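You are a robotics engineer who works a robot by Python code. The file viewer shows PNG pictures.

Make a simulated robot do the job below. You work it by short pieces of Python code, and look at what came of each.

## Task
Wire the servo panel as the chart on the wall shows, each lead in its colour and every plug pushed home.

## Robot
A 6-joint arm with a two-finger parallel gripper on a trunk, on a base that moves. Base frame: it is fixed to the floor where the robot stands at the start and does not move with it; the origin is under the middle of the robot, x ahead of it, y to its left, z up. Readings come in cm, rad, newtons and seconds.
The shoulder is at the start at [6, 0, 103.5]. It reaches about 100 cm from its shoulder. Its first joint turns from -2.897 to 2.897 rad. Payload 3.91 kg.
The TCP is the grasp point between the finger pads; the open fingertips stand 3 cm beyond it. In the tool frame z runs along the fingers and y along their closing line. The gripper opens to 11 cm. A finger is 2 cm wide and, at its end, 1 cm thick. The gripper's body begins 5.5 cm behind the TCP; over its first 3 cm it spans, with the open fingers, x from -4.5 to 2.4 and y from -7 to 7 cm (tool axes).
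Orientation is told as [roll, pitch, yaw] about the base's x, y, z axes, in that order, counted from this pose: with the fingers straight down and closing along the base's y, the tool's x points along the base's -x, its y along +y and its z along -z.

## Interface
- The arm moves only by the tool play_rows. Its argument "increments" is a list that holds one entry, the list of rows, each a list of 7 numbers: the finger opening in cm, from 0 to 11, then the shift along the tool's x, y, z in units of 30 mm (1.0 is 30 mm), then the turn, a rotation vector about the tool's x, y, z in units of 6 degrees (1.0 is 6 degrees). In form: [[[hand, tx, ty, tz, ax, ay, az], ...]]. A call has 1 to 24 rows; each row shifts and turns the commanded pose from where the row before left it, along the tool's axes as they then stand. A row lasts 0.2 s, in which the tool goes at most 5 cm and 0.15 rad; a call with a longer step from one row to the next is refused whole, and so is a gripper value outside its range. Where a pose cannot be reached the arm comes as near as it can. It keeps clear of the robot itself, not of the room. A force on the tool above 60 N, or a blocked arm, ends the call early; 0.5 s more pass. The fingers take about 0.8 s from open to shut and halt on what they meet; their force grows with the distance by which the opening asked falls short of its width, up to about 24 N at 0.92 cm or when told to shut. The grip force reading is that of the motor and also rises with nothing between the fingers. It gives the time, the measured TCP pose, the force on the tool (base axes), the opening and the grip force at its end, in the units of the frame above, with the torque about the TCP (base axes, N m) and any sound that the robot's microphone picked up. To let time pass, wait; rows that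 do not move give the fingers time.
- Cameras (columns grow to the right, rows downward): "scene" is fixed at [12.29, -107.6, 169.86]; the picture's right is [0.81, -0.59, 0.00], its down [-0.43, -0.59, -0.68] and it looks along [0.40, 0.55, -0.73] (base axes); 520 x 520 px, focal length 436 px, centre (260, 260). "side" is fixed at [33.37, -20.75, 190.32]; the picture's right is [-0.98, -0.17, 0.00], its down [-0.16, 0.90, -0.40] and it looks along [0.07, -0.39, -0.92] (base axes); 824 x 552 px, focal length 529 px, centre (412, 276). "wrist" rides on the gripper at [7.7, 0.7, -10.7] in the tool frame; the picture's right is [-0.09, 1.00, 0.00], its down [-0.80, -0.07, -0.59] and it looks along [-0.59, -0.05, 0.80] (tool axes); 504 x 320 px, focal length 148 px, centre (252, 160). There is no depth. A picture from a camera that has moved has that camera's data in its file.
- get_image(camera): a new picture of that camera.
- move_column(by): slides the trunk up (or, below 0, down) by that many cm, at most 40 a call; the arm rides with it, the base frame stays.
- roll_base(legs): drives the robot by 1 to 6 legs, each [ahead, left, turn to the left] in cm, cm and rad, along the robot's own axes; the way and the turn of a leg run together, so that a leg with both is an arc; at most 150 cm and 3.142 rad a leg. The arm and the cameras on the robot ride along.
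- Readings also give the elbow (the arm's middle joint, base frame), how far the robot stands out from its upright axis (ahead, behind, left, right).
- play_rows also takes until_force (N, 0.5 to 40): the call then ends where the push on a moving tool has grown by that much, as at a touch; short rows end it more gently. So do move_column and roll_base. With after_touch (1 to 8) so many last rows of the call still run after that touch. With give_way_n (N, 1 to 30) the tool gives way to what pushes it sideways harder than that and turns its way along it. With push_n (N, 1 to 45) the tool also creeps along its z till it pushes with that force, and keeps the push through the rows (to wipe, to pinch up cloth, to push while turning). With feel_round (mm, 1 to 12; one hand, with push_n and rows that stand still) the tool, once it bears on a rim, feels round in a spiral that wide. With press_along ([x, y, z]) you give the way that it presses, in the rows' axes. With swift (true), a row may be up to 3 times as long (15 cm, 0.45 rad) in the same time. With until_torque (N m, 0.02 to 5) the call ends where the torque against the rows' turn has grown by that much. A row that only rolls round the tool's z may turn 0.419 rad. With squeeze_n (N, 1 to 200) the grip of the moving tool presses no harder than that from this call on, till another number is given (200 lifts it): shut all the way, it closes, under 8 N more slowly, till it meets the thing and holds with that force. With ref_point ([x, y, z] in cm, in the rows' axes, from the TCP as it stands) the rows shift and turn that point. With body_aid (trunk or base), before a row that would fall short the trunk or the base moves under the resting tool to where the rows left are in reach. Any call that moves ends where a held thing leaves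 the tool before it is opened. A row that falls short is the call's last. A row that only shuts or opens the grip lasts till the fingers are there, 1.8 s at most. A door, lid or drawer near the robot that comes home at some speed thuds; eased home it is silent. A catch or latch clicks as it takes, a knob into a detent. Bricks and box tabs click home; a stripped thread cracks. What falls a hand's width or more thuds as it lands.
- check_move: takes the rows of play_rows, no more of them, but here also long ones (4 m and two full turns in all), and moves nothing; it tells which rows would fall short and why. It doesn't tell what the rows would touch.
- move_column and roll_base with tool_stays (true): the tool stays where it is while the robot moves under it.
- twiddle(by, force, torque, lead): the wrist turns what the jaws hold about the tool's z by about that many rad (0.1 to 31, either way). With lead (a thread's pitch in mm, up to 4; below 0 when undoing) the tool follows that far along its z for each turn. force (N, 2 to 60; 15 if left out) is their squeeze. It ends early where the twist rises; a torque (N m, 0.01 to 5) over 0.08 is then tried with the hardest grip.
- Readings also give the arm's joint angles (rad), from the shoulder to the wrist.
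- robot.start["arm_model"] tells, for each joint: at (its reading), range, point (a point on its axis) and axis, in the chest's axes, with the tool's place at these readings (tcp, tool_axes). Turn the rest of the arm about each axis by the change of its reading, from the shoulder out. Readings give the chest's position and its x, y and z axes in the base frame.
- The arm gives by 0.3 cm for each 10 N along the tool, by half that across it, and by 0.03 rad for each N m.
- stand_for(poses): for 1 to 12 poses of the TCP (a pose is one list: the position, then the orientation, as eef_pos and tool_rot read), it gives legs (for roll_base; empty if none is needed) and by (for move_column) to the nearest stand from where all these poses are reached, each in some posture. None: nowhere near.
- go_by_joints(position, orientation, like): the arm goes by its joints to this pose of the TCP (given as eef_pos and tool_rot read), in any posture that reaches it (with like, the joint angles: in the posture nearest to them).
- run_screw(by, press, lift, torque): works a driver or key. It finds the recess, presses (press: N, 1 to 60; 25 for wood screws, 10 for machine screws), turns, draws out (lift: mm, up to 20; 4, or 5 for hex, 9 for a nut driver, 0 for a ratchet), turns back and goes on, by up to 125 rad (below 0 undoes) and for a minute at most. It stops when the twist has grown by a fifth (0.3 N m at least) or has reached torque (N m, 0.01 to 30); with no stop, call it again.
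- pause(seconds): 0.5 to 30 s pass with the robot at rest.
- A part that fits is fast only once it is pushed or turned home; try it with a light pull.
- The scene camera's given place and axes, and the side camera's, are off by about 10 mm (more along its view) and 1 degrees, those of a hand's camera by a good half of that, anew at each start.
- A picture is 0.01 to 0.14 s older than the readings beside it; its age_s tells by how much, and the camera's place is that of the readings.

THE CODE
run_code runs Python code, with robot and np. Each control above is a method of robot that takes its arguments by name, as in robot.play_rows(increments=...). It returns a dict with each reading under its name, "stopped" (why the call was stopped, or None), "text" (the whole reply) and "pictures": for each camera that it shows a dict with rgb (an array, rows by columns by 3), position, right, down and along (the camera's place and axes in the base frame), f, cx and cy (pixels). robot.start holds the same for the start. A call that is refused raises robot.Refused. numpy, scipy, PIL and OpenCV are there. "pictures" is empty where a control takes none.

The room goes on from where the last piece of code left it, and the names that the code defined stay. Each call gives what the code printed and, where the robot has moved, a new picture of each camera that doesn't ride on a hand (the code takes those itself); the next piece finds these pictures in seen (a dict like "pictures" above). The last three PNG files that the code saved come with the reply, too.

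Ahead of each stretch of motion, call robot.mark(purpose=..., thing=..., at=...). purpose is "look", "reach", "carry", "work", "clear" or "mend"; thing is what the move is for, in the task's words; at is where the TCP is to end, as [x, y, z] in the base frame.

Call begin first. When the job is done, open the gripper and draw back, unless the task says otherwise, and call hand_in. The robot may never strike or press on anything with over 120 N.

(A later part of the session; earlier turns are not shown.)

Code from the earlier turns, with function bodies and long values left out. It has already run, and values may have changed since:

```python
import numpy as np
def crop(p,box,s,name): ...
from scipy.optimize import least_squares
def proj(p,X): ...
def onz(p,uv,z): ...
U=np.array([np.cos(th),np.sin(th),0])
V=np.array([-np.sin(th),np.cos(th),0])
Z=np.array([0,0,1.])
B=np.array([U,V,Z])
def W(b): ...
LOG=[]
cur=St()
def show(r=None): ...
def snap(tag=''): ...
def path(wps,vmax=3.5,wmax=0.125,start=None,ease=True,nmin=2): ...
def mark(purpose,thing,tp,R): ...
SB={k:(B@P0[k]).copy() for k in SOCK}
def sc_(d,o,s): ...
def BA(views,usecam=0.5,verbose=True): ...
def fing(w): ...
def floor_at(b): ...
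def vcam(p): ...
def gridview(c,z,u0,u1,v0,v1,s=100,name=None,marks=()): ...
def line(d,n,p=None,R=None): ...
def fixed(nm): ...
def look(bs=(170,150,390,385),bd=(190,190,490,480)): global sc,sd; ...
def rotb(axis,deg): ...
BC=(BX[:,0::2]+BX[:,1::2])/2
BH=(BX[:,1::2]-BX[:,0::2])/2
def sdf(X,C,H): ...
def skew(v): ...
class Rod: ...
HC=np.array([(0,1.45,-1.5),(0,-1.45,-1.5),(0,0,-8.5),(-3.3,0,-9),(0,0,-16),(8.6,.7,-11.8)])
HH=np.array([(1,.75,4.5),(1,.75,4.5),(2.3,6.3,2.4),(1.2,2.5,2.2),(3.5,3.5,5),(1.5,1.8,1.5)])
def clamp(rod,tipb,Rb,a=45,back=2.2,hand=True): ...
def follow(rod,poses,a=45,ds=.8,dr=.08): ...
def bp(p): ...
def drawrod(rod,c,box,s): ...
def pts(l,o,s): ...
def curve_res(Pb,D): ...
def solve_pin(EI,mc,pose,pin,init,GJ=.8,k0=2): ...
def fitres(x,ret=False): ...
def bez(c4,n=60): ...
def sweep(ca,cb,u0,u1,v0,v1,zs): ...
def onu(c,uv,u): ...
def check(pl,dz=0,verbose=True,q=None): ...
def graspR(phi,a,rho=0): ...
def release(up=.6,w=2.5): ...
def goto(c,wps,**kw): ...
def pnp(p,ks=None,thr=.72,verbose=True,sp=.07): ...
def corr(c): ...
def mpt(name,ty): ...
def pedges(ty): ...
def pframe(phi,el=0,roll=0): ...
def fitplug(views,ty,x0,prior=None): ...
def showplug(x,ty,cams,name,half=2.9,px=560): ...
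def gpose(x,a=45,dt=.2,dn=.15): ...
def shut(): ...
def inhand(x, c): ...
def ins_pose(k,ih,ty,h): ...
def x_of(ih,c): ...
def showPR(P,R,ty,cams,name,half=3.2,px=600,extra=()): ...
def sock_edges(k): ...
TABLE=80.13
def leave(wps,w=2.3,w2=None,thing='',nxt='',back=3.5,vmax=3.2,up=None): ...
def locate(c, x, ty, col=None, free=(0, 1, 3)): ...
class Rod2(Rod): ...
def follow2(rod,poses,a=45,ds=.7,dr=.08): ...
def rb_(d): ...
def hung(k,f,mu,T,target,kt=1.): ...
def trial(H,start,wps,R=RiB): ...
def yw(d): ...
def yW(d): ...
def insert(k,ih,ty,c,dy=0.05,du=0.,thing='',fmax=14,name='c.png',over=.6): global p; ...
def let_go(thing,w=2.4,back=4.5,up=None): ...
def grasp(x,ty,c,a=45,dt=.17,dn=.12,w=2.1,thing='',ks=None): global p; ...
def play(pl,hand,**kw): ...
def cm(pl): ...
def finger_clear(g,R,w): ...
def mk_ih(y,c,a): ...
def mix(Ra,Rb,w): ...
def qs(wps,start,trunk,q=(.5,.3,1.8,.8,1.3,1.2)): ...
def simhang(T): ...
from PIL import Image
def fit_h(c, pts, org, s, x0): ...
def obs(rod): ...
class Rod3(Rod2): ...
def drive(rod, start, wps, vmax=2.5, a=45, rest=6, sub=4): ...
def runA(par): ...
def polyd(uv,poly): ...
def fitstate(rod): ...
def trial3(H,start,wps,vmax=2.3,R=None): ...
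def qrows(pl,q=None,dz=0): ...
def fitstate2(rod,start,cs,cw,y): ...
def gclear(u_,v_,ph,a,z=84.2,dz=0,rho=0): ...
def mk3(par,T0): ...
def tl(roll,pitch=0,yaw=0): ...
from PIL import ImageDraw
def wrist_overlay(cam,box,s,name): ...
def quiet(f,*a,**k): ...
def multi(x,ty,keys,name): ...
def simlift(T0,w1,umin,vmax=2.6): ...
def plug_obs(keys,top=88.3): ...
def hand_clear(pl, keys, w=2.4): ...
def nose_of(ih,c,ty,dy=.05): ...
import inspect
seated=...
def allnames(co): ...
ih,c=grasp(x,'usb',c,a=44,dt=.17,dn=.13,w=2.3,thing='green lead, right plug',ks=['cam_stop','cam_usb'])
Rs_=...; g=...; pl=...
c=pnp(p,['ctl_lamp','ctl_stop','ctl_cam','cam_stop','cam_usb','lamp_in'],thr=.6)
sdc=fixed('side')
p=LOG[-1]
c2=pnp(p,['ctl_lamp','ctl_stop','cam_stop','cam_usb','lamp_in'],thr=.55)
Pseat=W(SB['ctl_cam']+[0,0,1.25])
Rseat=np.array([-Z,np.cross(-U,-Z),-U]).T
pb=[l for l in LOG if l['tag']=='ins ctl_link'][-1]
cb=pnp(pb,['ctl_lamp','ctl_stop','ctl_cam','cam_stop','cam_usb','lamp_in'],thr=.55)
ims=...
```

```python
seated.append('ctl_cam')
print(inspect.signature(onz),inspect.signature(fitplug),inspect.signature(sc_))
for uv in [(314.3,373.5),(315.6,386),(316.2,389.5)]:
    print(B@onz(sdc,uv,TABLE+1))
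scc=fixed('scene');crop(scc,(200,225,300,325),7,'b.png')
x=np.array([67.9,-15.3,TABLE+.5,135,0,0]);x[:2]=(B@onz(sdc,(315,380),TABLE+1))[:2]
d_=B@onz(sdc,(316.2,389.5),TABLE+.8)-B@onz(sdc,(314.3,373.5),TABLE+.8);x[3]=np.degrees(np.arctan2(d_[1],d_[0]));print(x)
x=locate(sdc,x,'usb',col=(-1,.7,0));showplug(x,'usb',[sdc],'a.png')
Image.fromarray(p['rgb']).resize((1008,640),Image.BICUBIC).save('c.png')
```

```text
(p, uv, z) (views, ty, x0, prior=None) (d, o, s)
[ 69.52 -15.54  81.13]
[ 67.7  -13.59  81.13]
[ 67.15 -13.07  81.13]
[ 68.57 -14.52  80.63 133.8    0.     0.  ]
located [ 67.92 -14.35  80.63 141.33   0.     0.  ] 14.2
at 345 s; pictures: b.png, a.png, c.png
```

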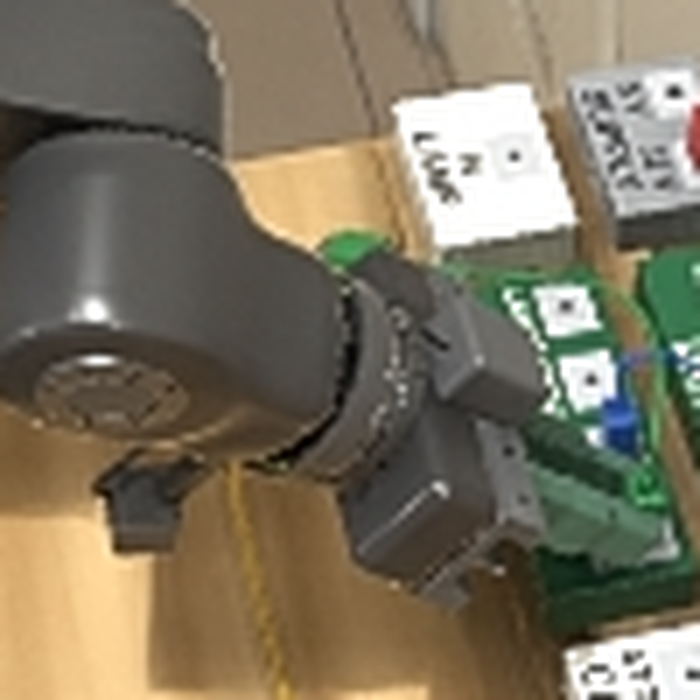

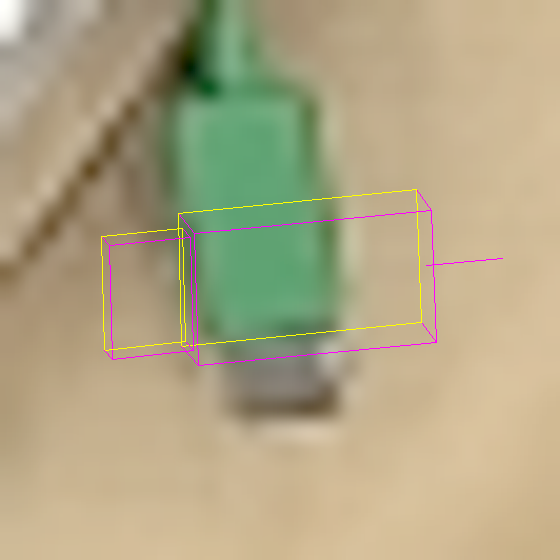

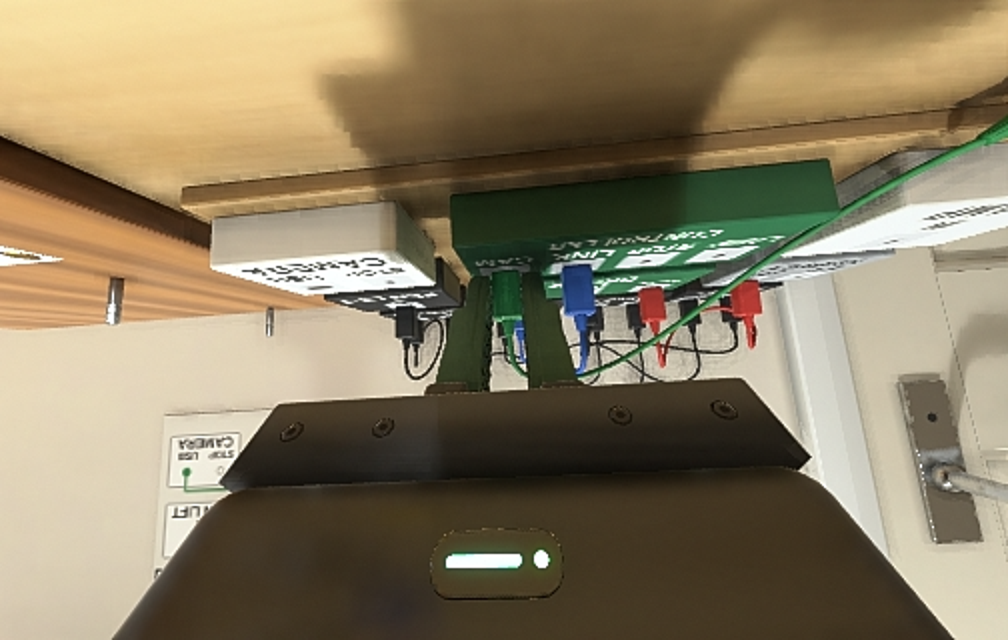

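```python
let_go('green lead plug',w=2.2,back=4.5);show()
p=snap('after ctl_cam');c=pnp(p,['ctl_lamp','ctl_stop','cam_stop','cam_usb','lamp_in'],thr=.6)
sdc=fixed('side');scc=fixed('scene')
x=np.array([68.57,-14.52,80.63,46,0,0])
showplug(x,'usb',[sdc,scc,c],'a.png',half=3.5)
Image.fromarray(p['rgb']).resize((1008,640),Image.BICUBIC).save('b.png')
```

```text
t 347.9 tip [ 71.77 -32.47  88.  ] F [ 0.22 -0.01  0.  ] T [-0.04  0.02 -0.03] w 2.19 0.1 q [ 0.55  0.16  1.7   0.2   0.49 -0.28] ch 77.4 stop None
pnp {'ctl_lamp': 0.04, 'ctl_stop': 0.02, 'cam_stop': 0.08, 'cam_usb': 0.15, 'lamp_in': 0.03} corr [0.04 0.05 0.04] tip [ 71.8  -32.4   88.02]
at 348 s; pictures: scene, side, a.png, b.png
```

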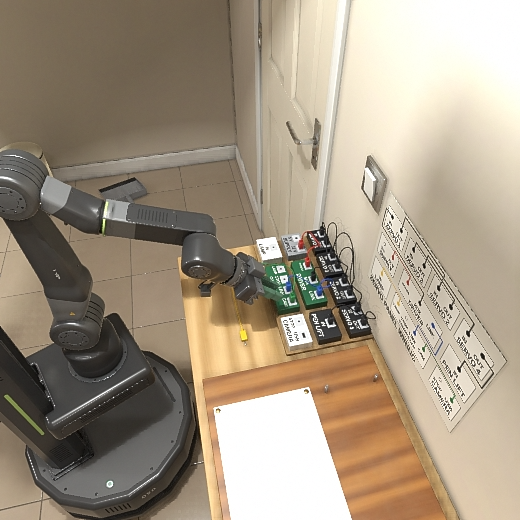

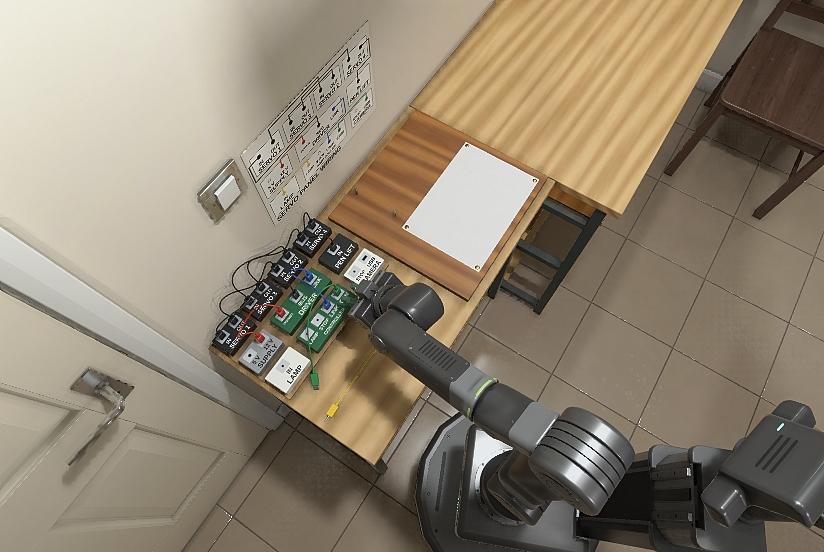

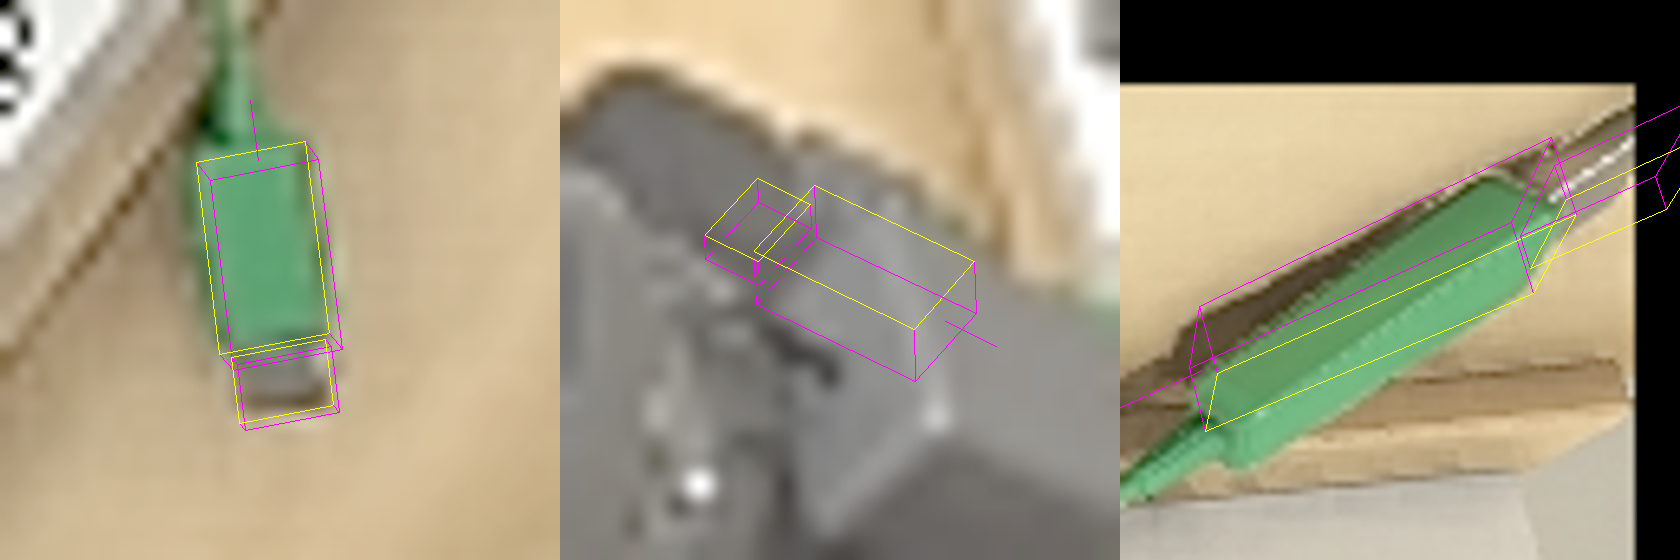

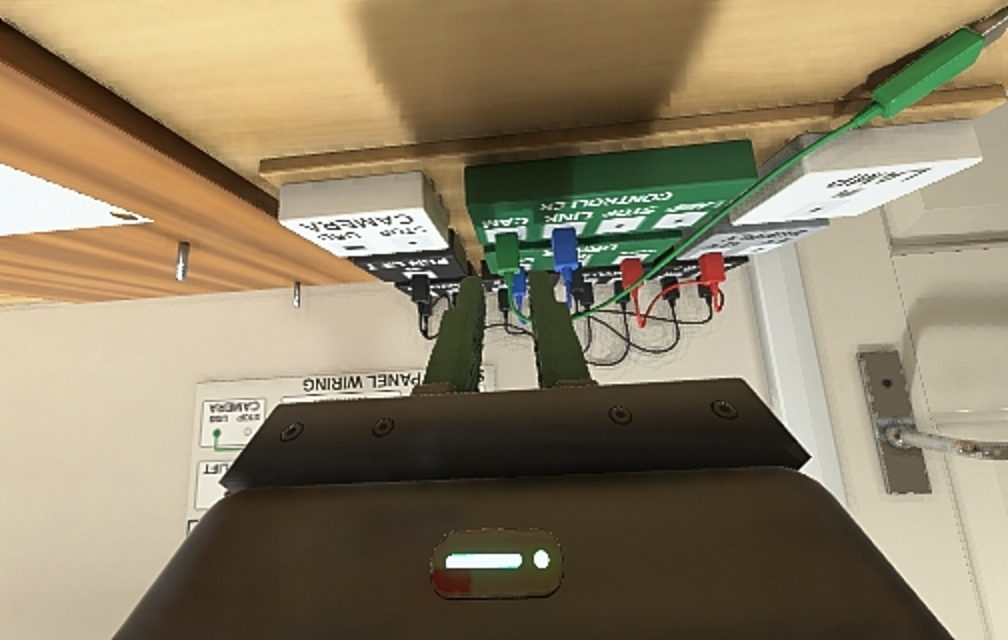

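```python
im=Image.fromarray(p['rgb']).crop((420,0,504,72)).resize((1008,864),Image.BICUBIC).point(lambda v:int(255*(v/255)**.6));im.save('a.png')
im=Image.fromarray(sdc['rgb']).crop((300,362,330,394)).resize((750,800),Image.BICUBIC).point(lambda v:int(255*(v/255)**.7));im.save('b.png')
```

```text
at 348 s; pictures: a.png, b.png
```

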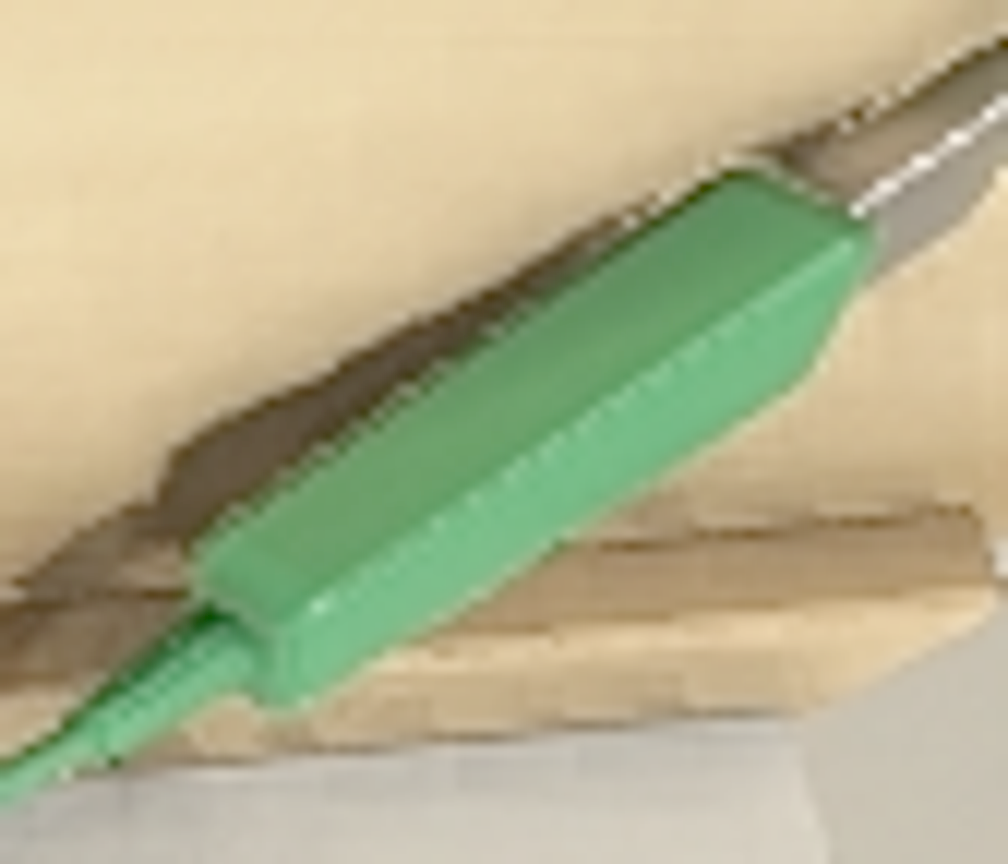

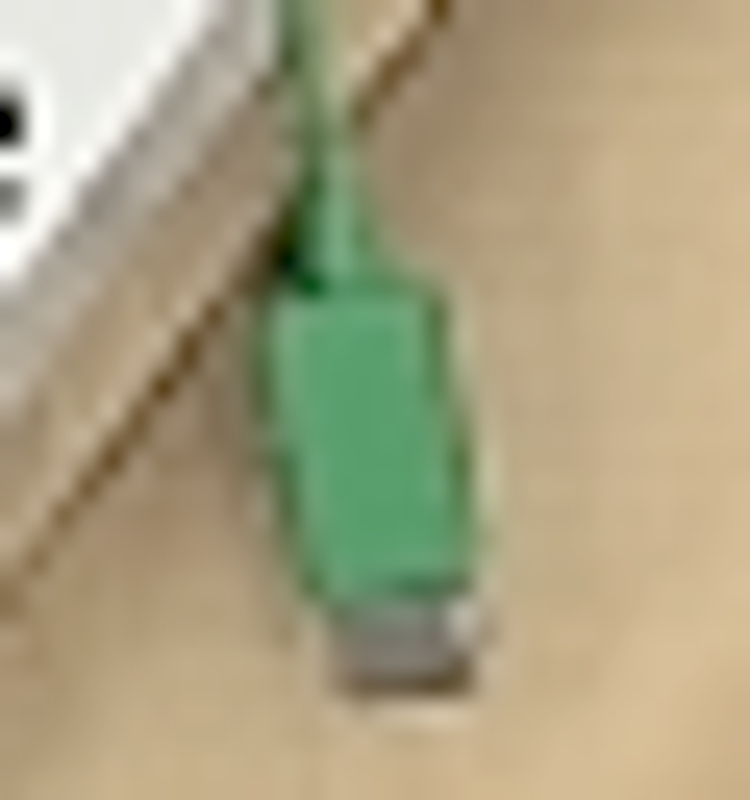

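```python
def fit3(views,x0):
    def rs(x):
        R=pframe(*x[3:]);return np.concatenate([((proj(c_,W(x[:3])+np.array([a for a,b in d])@R.T)-(np.array(o)+np.array([b for a,b in d])/s))/sg).ravel() for c_,d,o,s,sg in views])
    o=least_squares(rs,np.array(x0,float),x_scale=[1,1,1,30,30,30]);print(o.x,np.sqrt(np.diag(np.linalg.inv(o.jac.T@o.jac))),np.sqrt(np.mean(o.fun**2)));return o.x
dw_=[((1.25,.7,-.5),(745,160)),((1.25,.7,.5),(875,225)),((1.25,-.7,.5),(812,378)),((-1.25,.7,-.5),(185,560)),((-1.25,.7,.5),(280,625)),((-1.25,-.7,.5),(283,715))]
ds_=[((-1.25,-.7,.5),(260,305)),((-1.25,.7,.5),(432,285)),((1.25,-.7,.5),(305,610)),((1.25,.7,.5),(470,580)),((2.1,0,0),(408,690))]
x=fit3([(c,dw_,(420,0),12,.8),(sdc,ds_,(300,362),25,.5)],[68.5,-14.5,81,46,20,0])
showplug(x,'usb',[sdc,c],'a.png',half=3.5)
for a in(40,44,48,52):
  for dph in (0,10,20,30):
    xx=x.copy();xx[3]+=dph;xx[5]=0
    g,Rr=gpose(xx,a,.17,.1)
    i=check([(g-3*Rr[:,2],Rr)],verbose=False,q=(.9,.5,1.6,.8,1.2,1.5))
    print(a,dph,[finger_clear(g,Rr,w) for w in(2.3,2.0,1.4)],hand_clear([(g-3*Rr[:,2],Rr)],seated,2.2),i)
```

```text
[ 68.69 -14.58  81.03  45.33  20.63  -2.25] [0.03 0.04 0.04 1.09 1.07 2.45] 0.7532899530857508
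40 0 [np.float64(-0.47), np.float64(-0.37), np.float64(-0.27)] 5.54 {'n': 1, 'wall': np.float64(13.9), 'switch': np.float64(14.8), 'floor': np.float64(4.1), 'lim': np.float64(0.42), 'j6': (np.float64(1.59), np.float64(1.59)), 'dq': np.float64(0.64), 'err': np.float64(0.0), 'q': array([0.26, 0.55, 1.21, 0.27, 1.59, 0.91])}
40 10 [np.float64(-0.58), np.float64(-0.46), np.float64(-0.3)] 5.23 {'n': 1, 'wall': np.float64(14.2), 'switch': np.float64(15.7), 'floor': np.float64(4.1), 'lim': np.float64(0.47), 'j6': (np.float64(1.54), np.float64(1.54)), 'dq': np.float64(0.62), 'err': np.float64(0.0), 'q': array([0.28, 0.53, 1.24, 0.3 , 1.54, 1.06])}
40 20 [np.float64(-0.59), np.float64(-0.46), np.float64(-0.25)] 5.52 {'n': 1, 'wall': np.float64(14.7), 'switch': np.float64(16.8), 'floor': np.float64(4.1), 'lim': np.float64(0.53), 'j6': (np.float64(1.48), np.float64(1.48)), 'dq': np.float64(0.61), 'err': np.float64(0.0), 'q': array([0.29, 0.5 , 1.27, 0.32, 1.48, 1.21])}
40 30 [np.float64(-0.51), np.float64(-0.37), np.float64(-0.12)] 6.29 {'n': 1, 'wall': np.float64(15.3), 'switch': np.float64(17.9), 'floor': np.float64(4.1), 'lim': np.float64(0.59), 'j6': (np.float64(1.42), np.float64(1.42)), 'dq': np.float64(0.6), 'err': np.float64(0.0), 'q': array([0.3 , 0.48, 1.31, 0.34, 1.42, 1.36])}
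44 0 [np.float64(-0.55), np.float64(-0.44), np.float64(-0.37)] 4.9 {'n': 1, 'wall': np.float64(13.0), 'switch': np.float64(14.3), 'floor': np.float64(3.6), 'lim': np.float64(0.36), 'j6': (np.float64(1.64), np.float64(1.64)), 'dq': np.float64(0.61), 'err': np.float64(0.0), 'q': array([0.29, 0.58, 1.18, 0.32, 1.64, 0.89])}
44 10 [np.float64(-0.64), np.float64(-0.52), np.float64(-0.38)] 4.83 {'n': 1, 'wall': np.float64(13.8), 'switch': np.float64(15.3), 'floor': np.float64(3.6), 'lim': np.float64(0.42), 'j6': (np.float64(1.58), np.float64(1.58)), 'dq': np.float64(0.59), 'err': np.float64(0.0), 'q': array([0.31, 0.55, 1.21, 0.35, 1.58, 1.03])}
44 20 [np.float64(-0.64), np.float64(-0.5), np.float64(-0.31)] 5.35 {'n': 1, 'wall': np.float64(14.3), 'switch': np.float64(16.4), 'floor': np.float64(3.6), 'lim': np.float64(0.49), 'j6': (np.float64(1.52), np.float64(1.52)), 'dq': np.float64(0.58), 'err': np.float64(0.0), 'q': array([0.32, 0.52, 1.25, 0.38, 1.52, 1.18])}
44 30 [np.float64(-0.54), np.float64(-0.43), np.float64(-0.16)] 6.18 {'n': 1, 'wall': np.float64(15.1), 'switch': np.float64(17.6), 'floor': np.float64(3.6), 'lim': np.float64(0.56), 'j6': (np.float64(1.44), np.float64(1.44)), 'dq': np.float64(0.57), 'err': np.float64(0.0), 'q': array([0.33, 0.49, 1.3 , 0.4 , 1.44, 1.32])}
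48 0 [np.float64(-0.62), np.float64(-0.57), np.float64(-0.46)] 4.26 {'n': 1, 'wall': np.float64(12.1), 'switch': np.float64(13.6), 'floor': np.float64(3.1), 'lim': np.float64(0.31), 'j6': (np.float64(1.7), np.float64(1.7)), 'dq': np.float64(0.62), 'err': np.float64(0.0), 'q': array([0.31, 0.61, 1.15, 0.37, 1.7 , 0.88])}
48 10 [np.float64(-0.7), np.float64(-0.58), np.float64(-0.46)] 4.5 {'n': 1, 'wall': np.float64(13.3), 'switch': np.float64(14.7), 'floor': np.float64(3.1), 'lim': np.float64(0.38), 'j6': (np.float64(1.63), np.float64(1.63)), 'dq': np.float64(0.57), 'err': np.float64(0.0), 'q': array([0.33, 0.57, 1.19, 0.41, 1.63, 1.01])}
48 20 [np.float64(-0.68), np.float64(-0.57), np.float64(-0.37)] 5.08 {'n': 1, 'wall': np.float64(14.0), 'switch': np.float64(15.9), 'floor': np.float64(3.1), 'lim': np.float64(0.45), 'j6': (np.float64(1.56), np.float64(1.56)), 'dq': np.float64(0.55), 'err': np.float64(0.0), 'q': array([0.35, 0.54, 1.23, 0.44, 1.56, 1.15])}
48 30 [np.float64(-0.57), np.float64(-0.48), np.float64(-0.19)] 5.91 {'n': 1, 'wall': np.float64(14.9), 'switch': np.float64(17.2), 'floor': np.float64(3.1), 'lim': np.float64(0.53), 'j6': (np.float64(1.47), np.float64(1.47)), 'dq': np.float64(0.54), 'err': np.float64(0.0), 'q': array([0.36, 0.5 , 1.29, 0.47, 1.47, 1.28])}
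52 0 [np.float64(-0.72), np.float64(-0.72), np.float64(-0.55)] 3.66 {'n': 1, 'wall': np.float64(11.1), 'switch': np.float64(12.9), 'floor': np.float64(2.5), 'lim': np.float64(0.25), 'j6': (np.float64(1.75), np.float64(1.75)), 'dq': np.float64(0.64), 'err': np.float64(0.0), 'q': array([0.33, 0.63, 1.12, 0.41, 1.75, 0.86])}
52 10 [np.float64(-0.75), np.float64(-0.72), np.float64(-0.53)] 4.19 {'n': 1, 'wall': np.float64(12.3), 'switch': np.float64(13.9), 'floor': np.float64(2.5), 'lim': np.float64(0.33), 'j6': (np.float64(1.68), np.float64(1.68)), 'dq': np.float64(0.54), 'err': np.float64(0.0), 'q': array([0.36, 0.6 , 1.16, 0.46, 1.68, 0.99])}
52 20 [np.float64(-0.72), np.float64(-0.69), np.float64(-0.42)] 4.87 {'n': 1, 'wall': np.float64(13.6), 'switch': np.float64(15.1), 'floor': np.float64(2.5), 'lim': np.float64(0.41), 'j6': (np.float64(1.6), np.float64(1.6)), 'dq': np.float64(0.52), 'err': np.float64(0.0), 'q': array([0.38, 0.56, 1.22, 0.5 , 1.6 , 1.12])}
52 30 [np.float64(-0.66), np.float64(-0.51), np.float64(-0.29)] 4.94 {'n': 1, 'wall': np.float64(14.7), 'switch': np.float64(16.5), 'floor': np.float64(2.5), 'lim': np.float64(0.5), 'j6': (np.float64(1.5), np.float64(1.5)), 'dq': np.float64(0.51), 'err': np.float64(0.0), 'q': array([0.39, 0.52, 1.27, 0.53, 1.5 , 1.25])}
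at 348 s; pictures: a.png
```

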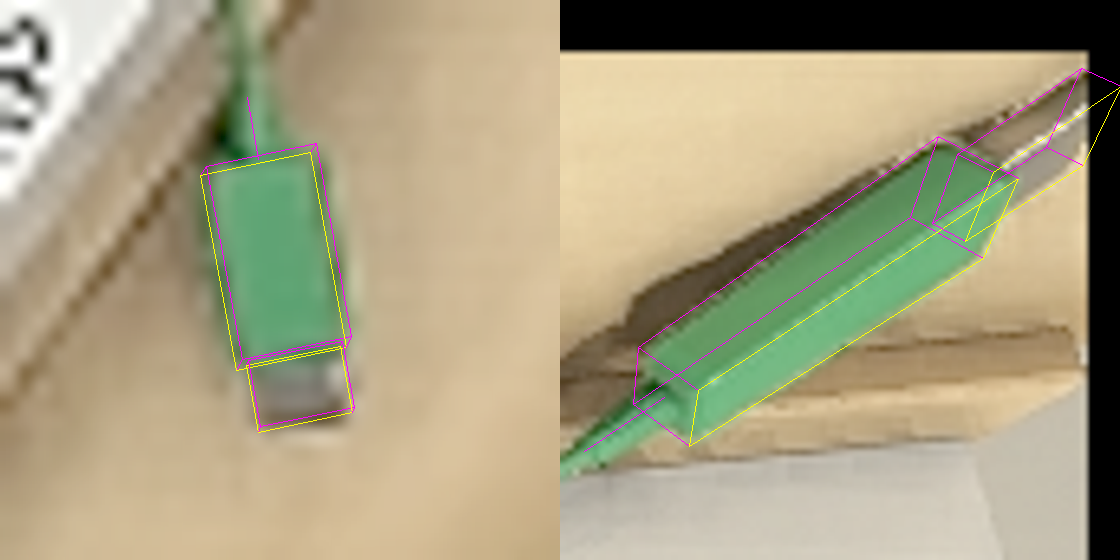

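```python
xg=x.copy()
print(np.c_[BC-BH,BC+BH])
Pp=W(xg[:3]);Rp=pframe(*xg[3:])
cor=np.array([(a,b,n) for a in np.linspace(-1.25,1.25,11) for b in(-.7,.7) for n in np.linspace(-.5,.5,5)])@Rp.T+Pp
for a in(34,38,42):
  for dph in (0,-10,-15,-20,-25,-30):
    xx=xg.copy();xx[3]+=dph;xx[5]=0
    g,Rr=gpose(xx,a,.25,.15)
    L=(cor-g)@Rr;m=(abs(L[:,0])<1.05)&(L[:,2]<.05)
    lo_,hi_=L[m,1].min(),L[m,1].max()
    w=hi_-lo_+.5;g2=g+Rr[:,1]*(lo_+hi_)/2
    print(a,dph,round(w,2),round((lo_+hi_)/2,2),finger_clear(g2,Rr,w),finger_clear(g2,Rr,1.4))
for a in(34,38,42):
    ih_=mk_ih(xg,dict(tcp=gpose(xg,a,.25,.15)[0]-3*gpose(xg,a,.25,.15)[1][:,2],R=gpose(xg,a,.25,.15)[1]),a)
    g,Rs_=ins_pose('cam_usb',ih_,'usb',-.85);check([(g-3*Rs_[:,2],Rs_)])
```

```text
[[  86.15  -17.     78.     91.3    -9.     83.48]
 [  86.15  -26.2    78.     91.3   -18.2    83.48]
 [  86.15  -35.4    78.     91.3   -27.4    83.48]
 [  86.15  -44.55   78.     91.3   -36.55   83.48]
 [  78.4   -17.     78.     84.     -9.     83.48]
 [  78.4   -34.2    78.     84.    -19.3    83.48]
 [  78.4   -44.55   78.     84.    -36.55   83.48]
 [  71.15  -17.     78.     76.8    -9.     83.48]
 [  71.15  -34.2    78.     76.8   -19.3    83.48]
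 [  71.15  -44.55   78.     76.8   -36.55   83.48]
 [  70.5   -45.1    78.     92.5    -8.4    80.7 ]
 [  48.6  -100.     76.     93.     -7.4    80.1 ]
 [  92.5  -100.     60.    100.     20.    150.  ]
 [  50.    -90.     78.     90.    -46.     81.6 ]]
34 0 1.93 -0.0 -0.14 -0.04
34 -10 2.21 -0.03 -0.1 0.13
34 -15 2.35 -0.04 -0.0 0.24
34 -20 2.58 -0.02 0.1 0.35
34 -25 2.72 -0.02 0.25 0.48
34 -30 2.88 -0.04 0.44 0.64
38 0 1.94 -0.0 -0.24 -0.15
38 -10 2.21 -0.03 -0.22 0.01
38 -15 2.35 -0.04 -0.14 0.1
38 -20 2.5 -0.06 -0.01 0.22
38 -25 2.72 -0.02 0.11 0.32
38 -30 2.88 -0.04 0.29 0.43
42 0 1.94 -0.0 -0.35 -0.25
42 -10 2.21 -0.03 -0.35 -0.11
42 -15 2.37 -0.05 -0.26 -0.02
42 -20 2.5 -0.06 -0.14 0.09
42 -25 2.65 -0.08 0.01 0.12
42 -30 2.88 -0.04 0.1 0.21
in hand t,n -0.2500000000000012 -0.15000000000000113
{'n': 1.0, 'wall': 21.9, 'switch': 27.6, 'floor': 4.3, 'lim': 1.08, 'j6': (0.48, 0.48), 'dq': 0.87, 'err': 0.01} qend [ 0.87  0.35  1.57  0.94  0.48 -1.15]
in hand t,n -0.2500000000000013 -0.15000000000000113
{'n': 1.0, 'wall': 21.3, 'switch': 27.0, 'floor': 5.5, 'lim': 1.1, 'j6': (0.5, 0.5), 'dq': 0.69, 'err': 0.0} qend [ 0.84  0.35  1.55  0.75  0.5  -0.96]
in hand t,n -0.2500000000000013 -0.1500000000000012
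{'n': 1.0, 'wall': 20.7, 'switch': 26.0, 'floor': 6.6, 'lim': 1.12, 'j6': (0.54, 0.54), 'dq': 0.53, 'err': 0.0} qend [ 0.81  0.35  1.53  0.6   0.54 -0.81]
at 348 s; pictures: none, as the robot has not moved
```

```python
def agrip(xg,a,dph,dt=.12,dn=.18,gl=.25,gr=.45):
    Pp=W(xg[:3]);Rp=pframe(*xg[3:])
    cor=np.array([(a_,b,n) for a_ in np.linspace(-1.25,1.25,26) for b in(-.7,.7) for n in np.linspace(-.5,.5,5)])@Rp.T+Pp
    xx=xg.copy();xx[3]+=dph;xx[5]=0
    g,Rr=gpose(xx,a,dt,dn)
    L=(cor-g)@Rr;m=(abs(L[:,0])<1.05)&(L[:,2]<.05);lo_,hi_=L[m,1].min(),L[m,1].max()
    if Rr[:,1]@V>0: lo_-=gr;hi_+=gl
    else: lo_-=gl;hi_+=gr
    return g+Rr[:,1]*(lo_+hi_)/2,Rr,hi_-lo_
for a in(26,28,30,32,35):
  print(a,[(dph,round(agrip(xg,a,dph)[2],2),float(finger_clear(*agrip(xg,a,dph)))) for dph in (-10,-15,-20,-25)])
for a in(26,28,30,32):
    g_,R_=gpose(xg,a,.12,.18)
    ih_=mk_ih(xg,dict(tcp=g_-3*R_[:,2],R=R_),a)
    g,Rs_=ins_pose('cam_usb',ih_,'usb',-.85);check([(g-3*Rs_[:,2],Rs_)])
print(HC,HH)
# the LAMP module's edges as modelled, in the last pictures
E=[(W([71.15,-17,83.48]),W([71.15,-9,83.48])),(W([71.15,-17,83.48]),W([76.8,-17,83.48])),(W([71.15,-17,83.48]),W([71.15,-17,80.7])),(W([71.15,-17,80.7]),W([71.15,-9,80.7]))]
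showPR(W(xg[:3]),pframe(*xg[3:]),'usb',[sdc,c],'a.png',half=6,px=750,extra=E)
```

```text
26 [(-10, np.float64(2.44), 0.1), (-15, np.float64(2.6), 0.21), (-20, np.float64(2.77), 0.34), (-25, np.float64(2.93), 0.44)]
28 [(-10, np.float64(2.42), 0.05), (-15, np.float64(2.58), 0.16), (-20, np.float64(2.77), 0.25), (-25, np.float64(2.93), 0.41)]
30 [(-10, np.float64(2.43), -0.0), (-15, np.float64(2.58), 0.08), (-20, np.float64(2.74), 0.18), (-25, np.float64(2.89), 0.33)]
32 [(-10, np.float64(2.41), -0.05), (-15, np.float64(2.55), 0.02), (-20, np.float64(2.74), 0.09), (-25, np.float64(2.89), 0.25)]
35 [(-10, np.float64(2.41), -0.13), (-15, np.float64(2.57), -0.06), (-20, np.float64(2.7), -0.01), (-25, np.float64(2.89), 0.13)]
in hand t,n -0.11999999999999941 -0.18000000000000574
{'n': 1.0, 'wall': 23.1, 'switch': 28.9, 'floor': 1.8, 'lim': 1.04, 'j6': (0.5, 0.5), 'dq': 1.31, 'err': 0.0} qend [ 0.95  0.36  1.62  1.35  0.5  -1.58]
in hand t,n -0.1199999999999994 -0.18000000000000574
{'n': 1.0, 'wall': 22.8, 'switch': 28.6, 'floor': 2.4, 'lim': 1.05, 'j6': (0.48, 0.48), 'dq': 1.2, 'err': 0.0} qend [ 0.93  0.35  1.6   1.25  0.48 -1.47]
in hand t,n -0.11999999999999937 -0.1800000000000057
{'n': 1.0, 'wall': 22.5, 'switch': 28.2, 'floor': 3.1, 'lim': 1.06, 'j6': (0.48, 0.48), 'dq': 1.08, 'err': 0.0} qend [ 0.91  0.35  1.59  1.14  0.48 -1.36]
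in hand t,n -0.1199999999999994 -0.1800000000000057
{'n': 1.0, 'wall': 22.2, 'switch': 27.9, 'floor': 3.7, 'lim': 1.07, 'j6': (0.47, 0.47), 'dq': 0.97, 'err': 0.0} qend [ 0.89  0.34  1.58  1.03  0.47 -1.25]
[[  0.     1.45  -1.5 ]
 [  0.    -1.45  -1.5 ]
 [  0.     0.    -8.5 ]
 [ -3.3    0.    -9.  ]
 [  0.     0.   -16.  ]
 [  8.6    0.7  -11.8 ]] [[1.   0.75 4.5 ]
 [1.   0.75 4.5 ]
 [2.3  6.3  2.4 ]
 [1.2  2.5  2.2 ]
 [3.5  3.5  5.  ]
 [1.5  1.8  1.5 ]]
at 348 s; pictures: a.png
```

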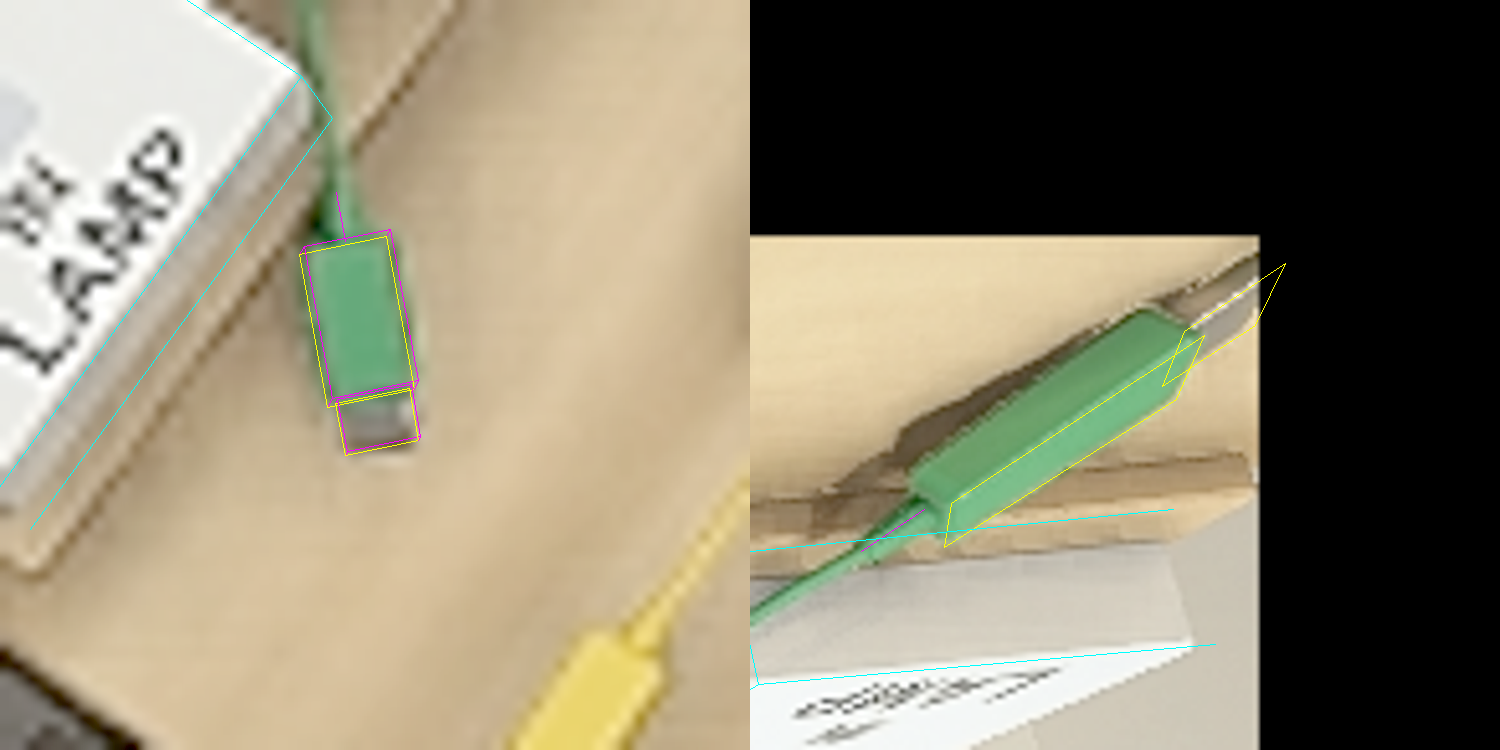

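```python
im=Image.fromarray(p['rgb']).crop((430,30,504,95)).resize((1036,910),Image.BICUBIC).point(lambda v:int(255*(v/255)**.8));d=ImageDraw.Draw(im)
for col,(u_,z_) in dict(red=(71.15,81.3),cyan=(70.2,81.3),blue=(70.2,80.13),magenta=(70.5,80.7),black=(71.15,83.48)).items():
    for v_ in np.arange(-17,-7.9,1.):
        q_=(proj(c,W([u_,v_,z_]))[0]-(430,30))*14;d.ellipse([q_[0]-3,q_[1]-3,q_[0]+3,q_[1]+3],fill=col)
im.save('a.png')
im=Image.fromarray(p['rgb']).crop((120,60,250,130)).resize((1300,700),Image.BICUBIC).point(lambda v:int(255*(v/255)**.8));d=ImageDraw.Draw(im)
for col,(u_,z_) in dict(red=(71.15,81.3),cyan=(70.2,81.3),blue=(70.2,80.13),magenta=(70.5,80.7),black=(71.15,83.48)).items():
    for v_ in np.arange(-45,-30,1.):
        q_=(proj(c,W([u_,v_,z_]))[0]-(120,60))*10;d.ellipse([q_[0]-3,q_[1]-3,q_[0]+3,q_[1]+3],fill=col)
im.save('b.png')
```

```text
at 348 s; pictures: a.png, b.png
```

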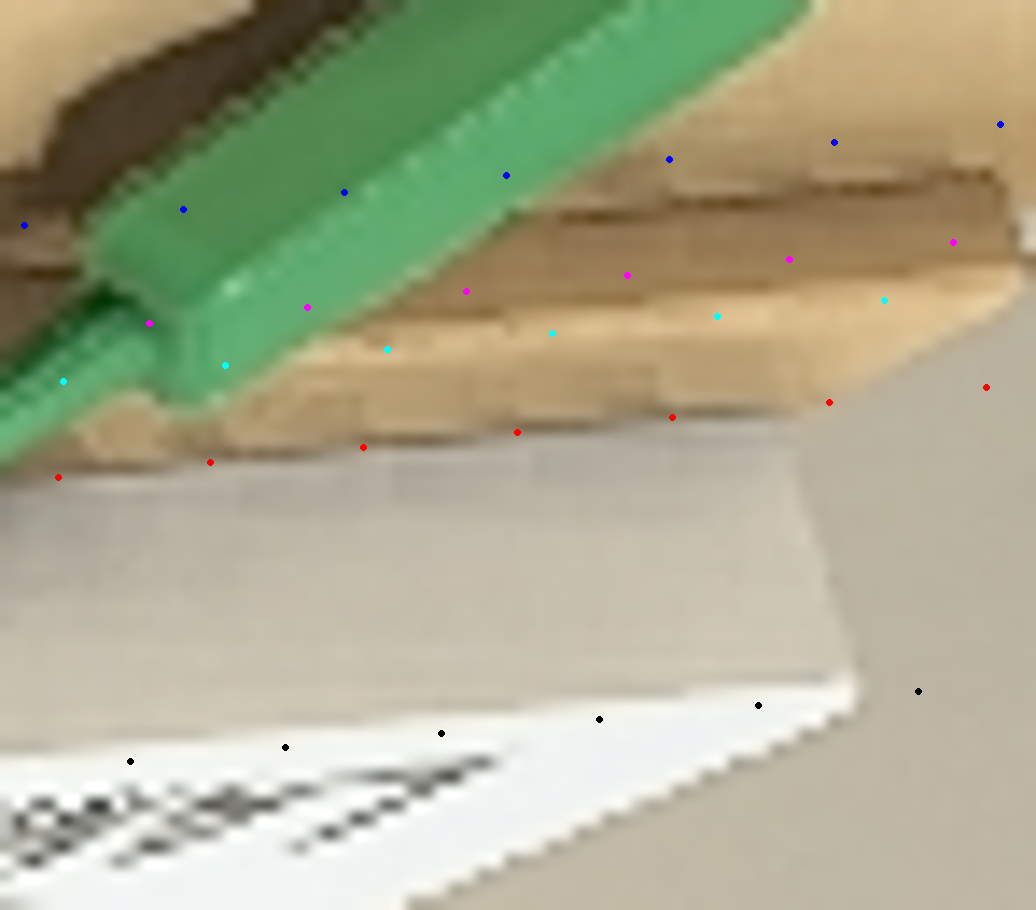

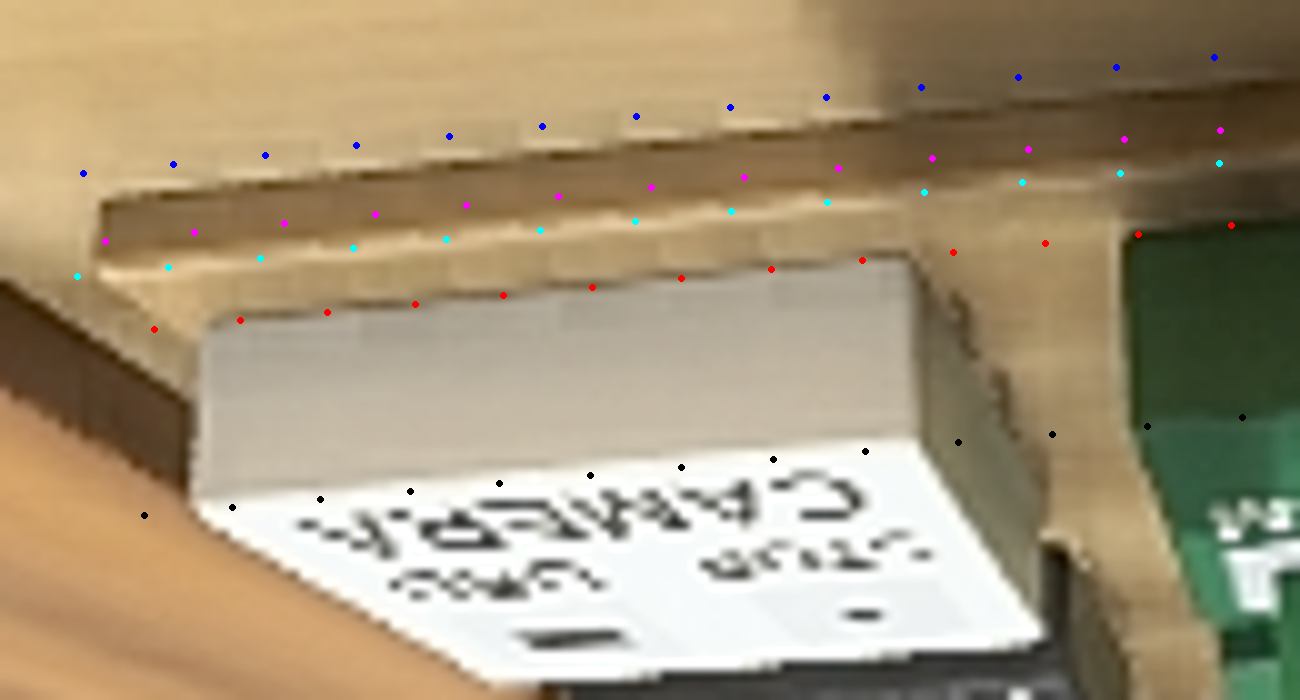

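```python
lo_=np.array([70.15,-45.1,78.]);hi_=np.array([92.5,-8.2,81.3]);BC[10]=(lo_+hi_)/2;BH[10]=(hi_-lo_)/2
xx=xg.copy();xx[5]=0
g,Rr=gpose(xx,42,.17,.1);th_=pframe(xg[3])[:,0];yh_=pframe(xg[3])[:,1]
for dt in(1.3,1.5,1.7,1.9):
    ent=W(xg[:3])+th_*dt+yh_*.15;ent[2]=80.85
    print(dt,finger_clear(ent,Rr,2.3),finger_clear(ent+Z*.3,Rr,2.3))
ent=W(xg[:3])+th_*1.7+yh_*.15;ent[2]=80.85
print('final',finger_clear(g+yh_*1.6,Rr,2.3))
hov=ent+Z*2.2
Rc_=cur.R.copy()
wps=[(W([68.3,-25,88]),mix(Rc_,Rr,.4)),(W([67,-16.5,86.3]),mix(Rc_,Rr,.9)),(hov+Z*1.3,Rr),(hov,Rr)]
pl=path(wps,vmax=3.2);print(len(pl));check(pl);print([hand_clear([s_],seated,2.3) for s_ in pl])
cab=np.array([[75.3,-32.3,88.3],[75.3,-30,89],[75.2,-27,88.6],[74.7,-23.5,87],[73.5,-20.5,85],[72,-18,83.3],[70.3,-16.3,81.9]])
cab=np.array([np.interp(np.linspace(0,6,40),np.arange(7),cab[:,k]) for k in range(3)]).T@B
print([round(float(sdf((cab-a)@R_,HC,HH)[0].min()),1) for a,R_ in pl])
```

```text
1.3 0.11 0.2
1.5 0.25 0.31
1.7 0.38 0.43
1.9 0.39 0.56
final 0.38
14
{'n': 14.0, 'wall': 14.4, 'switch': 14.2, 'floor': 5.8, 'lim': 0.33, 'j6': (0.53, 1.67), 'dq': 0.17, 'err': 0.01} qend [0.26 0.52 1.2  0.3  1.64 0.93]
[3.21, 3.79, 4.62, 5.5, 6.18, 6.82, 7.57, 8.38, 9.29, 10.25, 9.81, 9.36, 7.76, 7.21]
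[3.2, 3.7, 4.3, 4.7, 5.0, 5.0, 5.1, 5.1, 4.9, 4.7, 4.5, 4.2, 3.8, 3.3]
at 348 s; pictures: none, as the robot has not moved
```

```python
mark('reach','green lead, free plug',hov,Rr)
play(pl,2.3);show()
p=snap('hov green a');c=pnp(p,['lamp_in','ctl_lamp','ctl_stop','sup_5'])
sdc=fixed('side');scc=fixed('scene')
E=[(W([71.15,-17,83.48]),W([71.15,-9,83.48])),(W([70.15,-17,81.3]),W([70.15,-8.2,81.3]))]
showPR(W(xg[:3]),pframe(*xg[3:]),'usb',[c,scc,sdc],'a.png',half=4,px=560,extra=E)
Image.fromarray(p['rgb']).resize((1008,640),Image.BICUBIC).save('b.png')
```

```text
t 351.7 tip [ 67.3  -13.26  83.11] F [ 0.85  0.8  -0.1 ] T [-0.04  0.   -0.02] w 2.32 0.0 q [0.25 0.52 1.2  0.3  1.65 0.93] ch 77.3 stop None
at 352 s; pictures: scene, side, a.png, b.png
```

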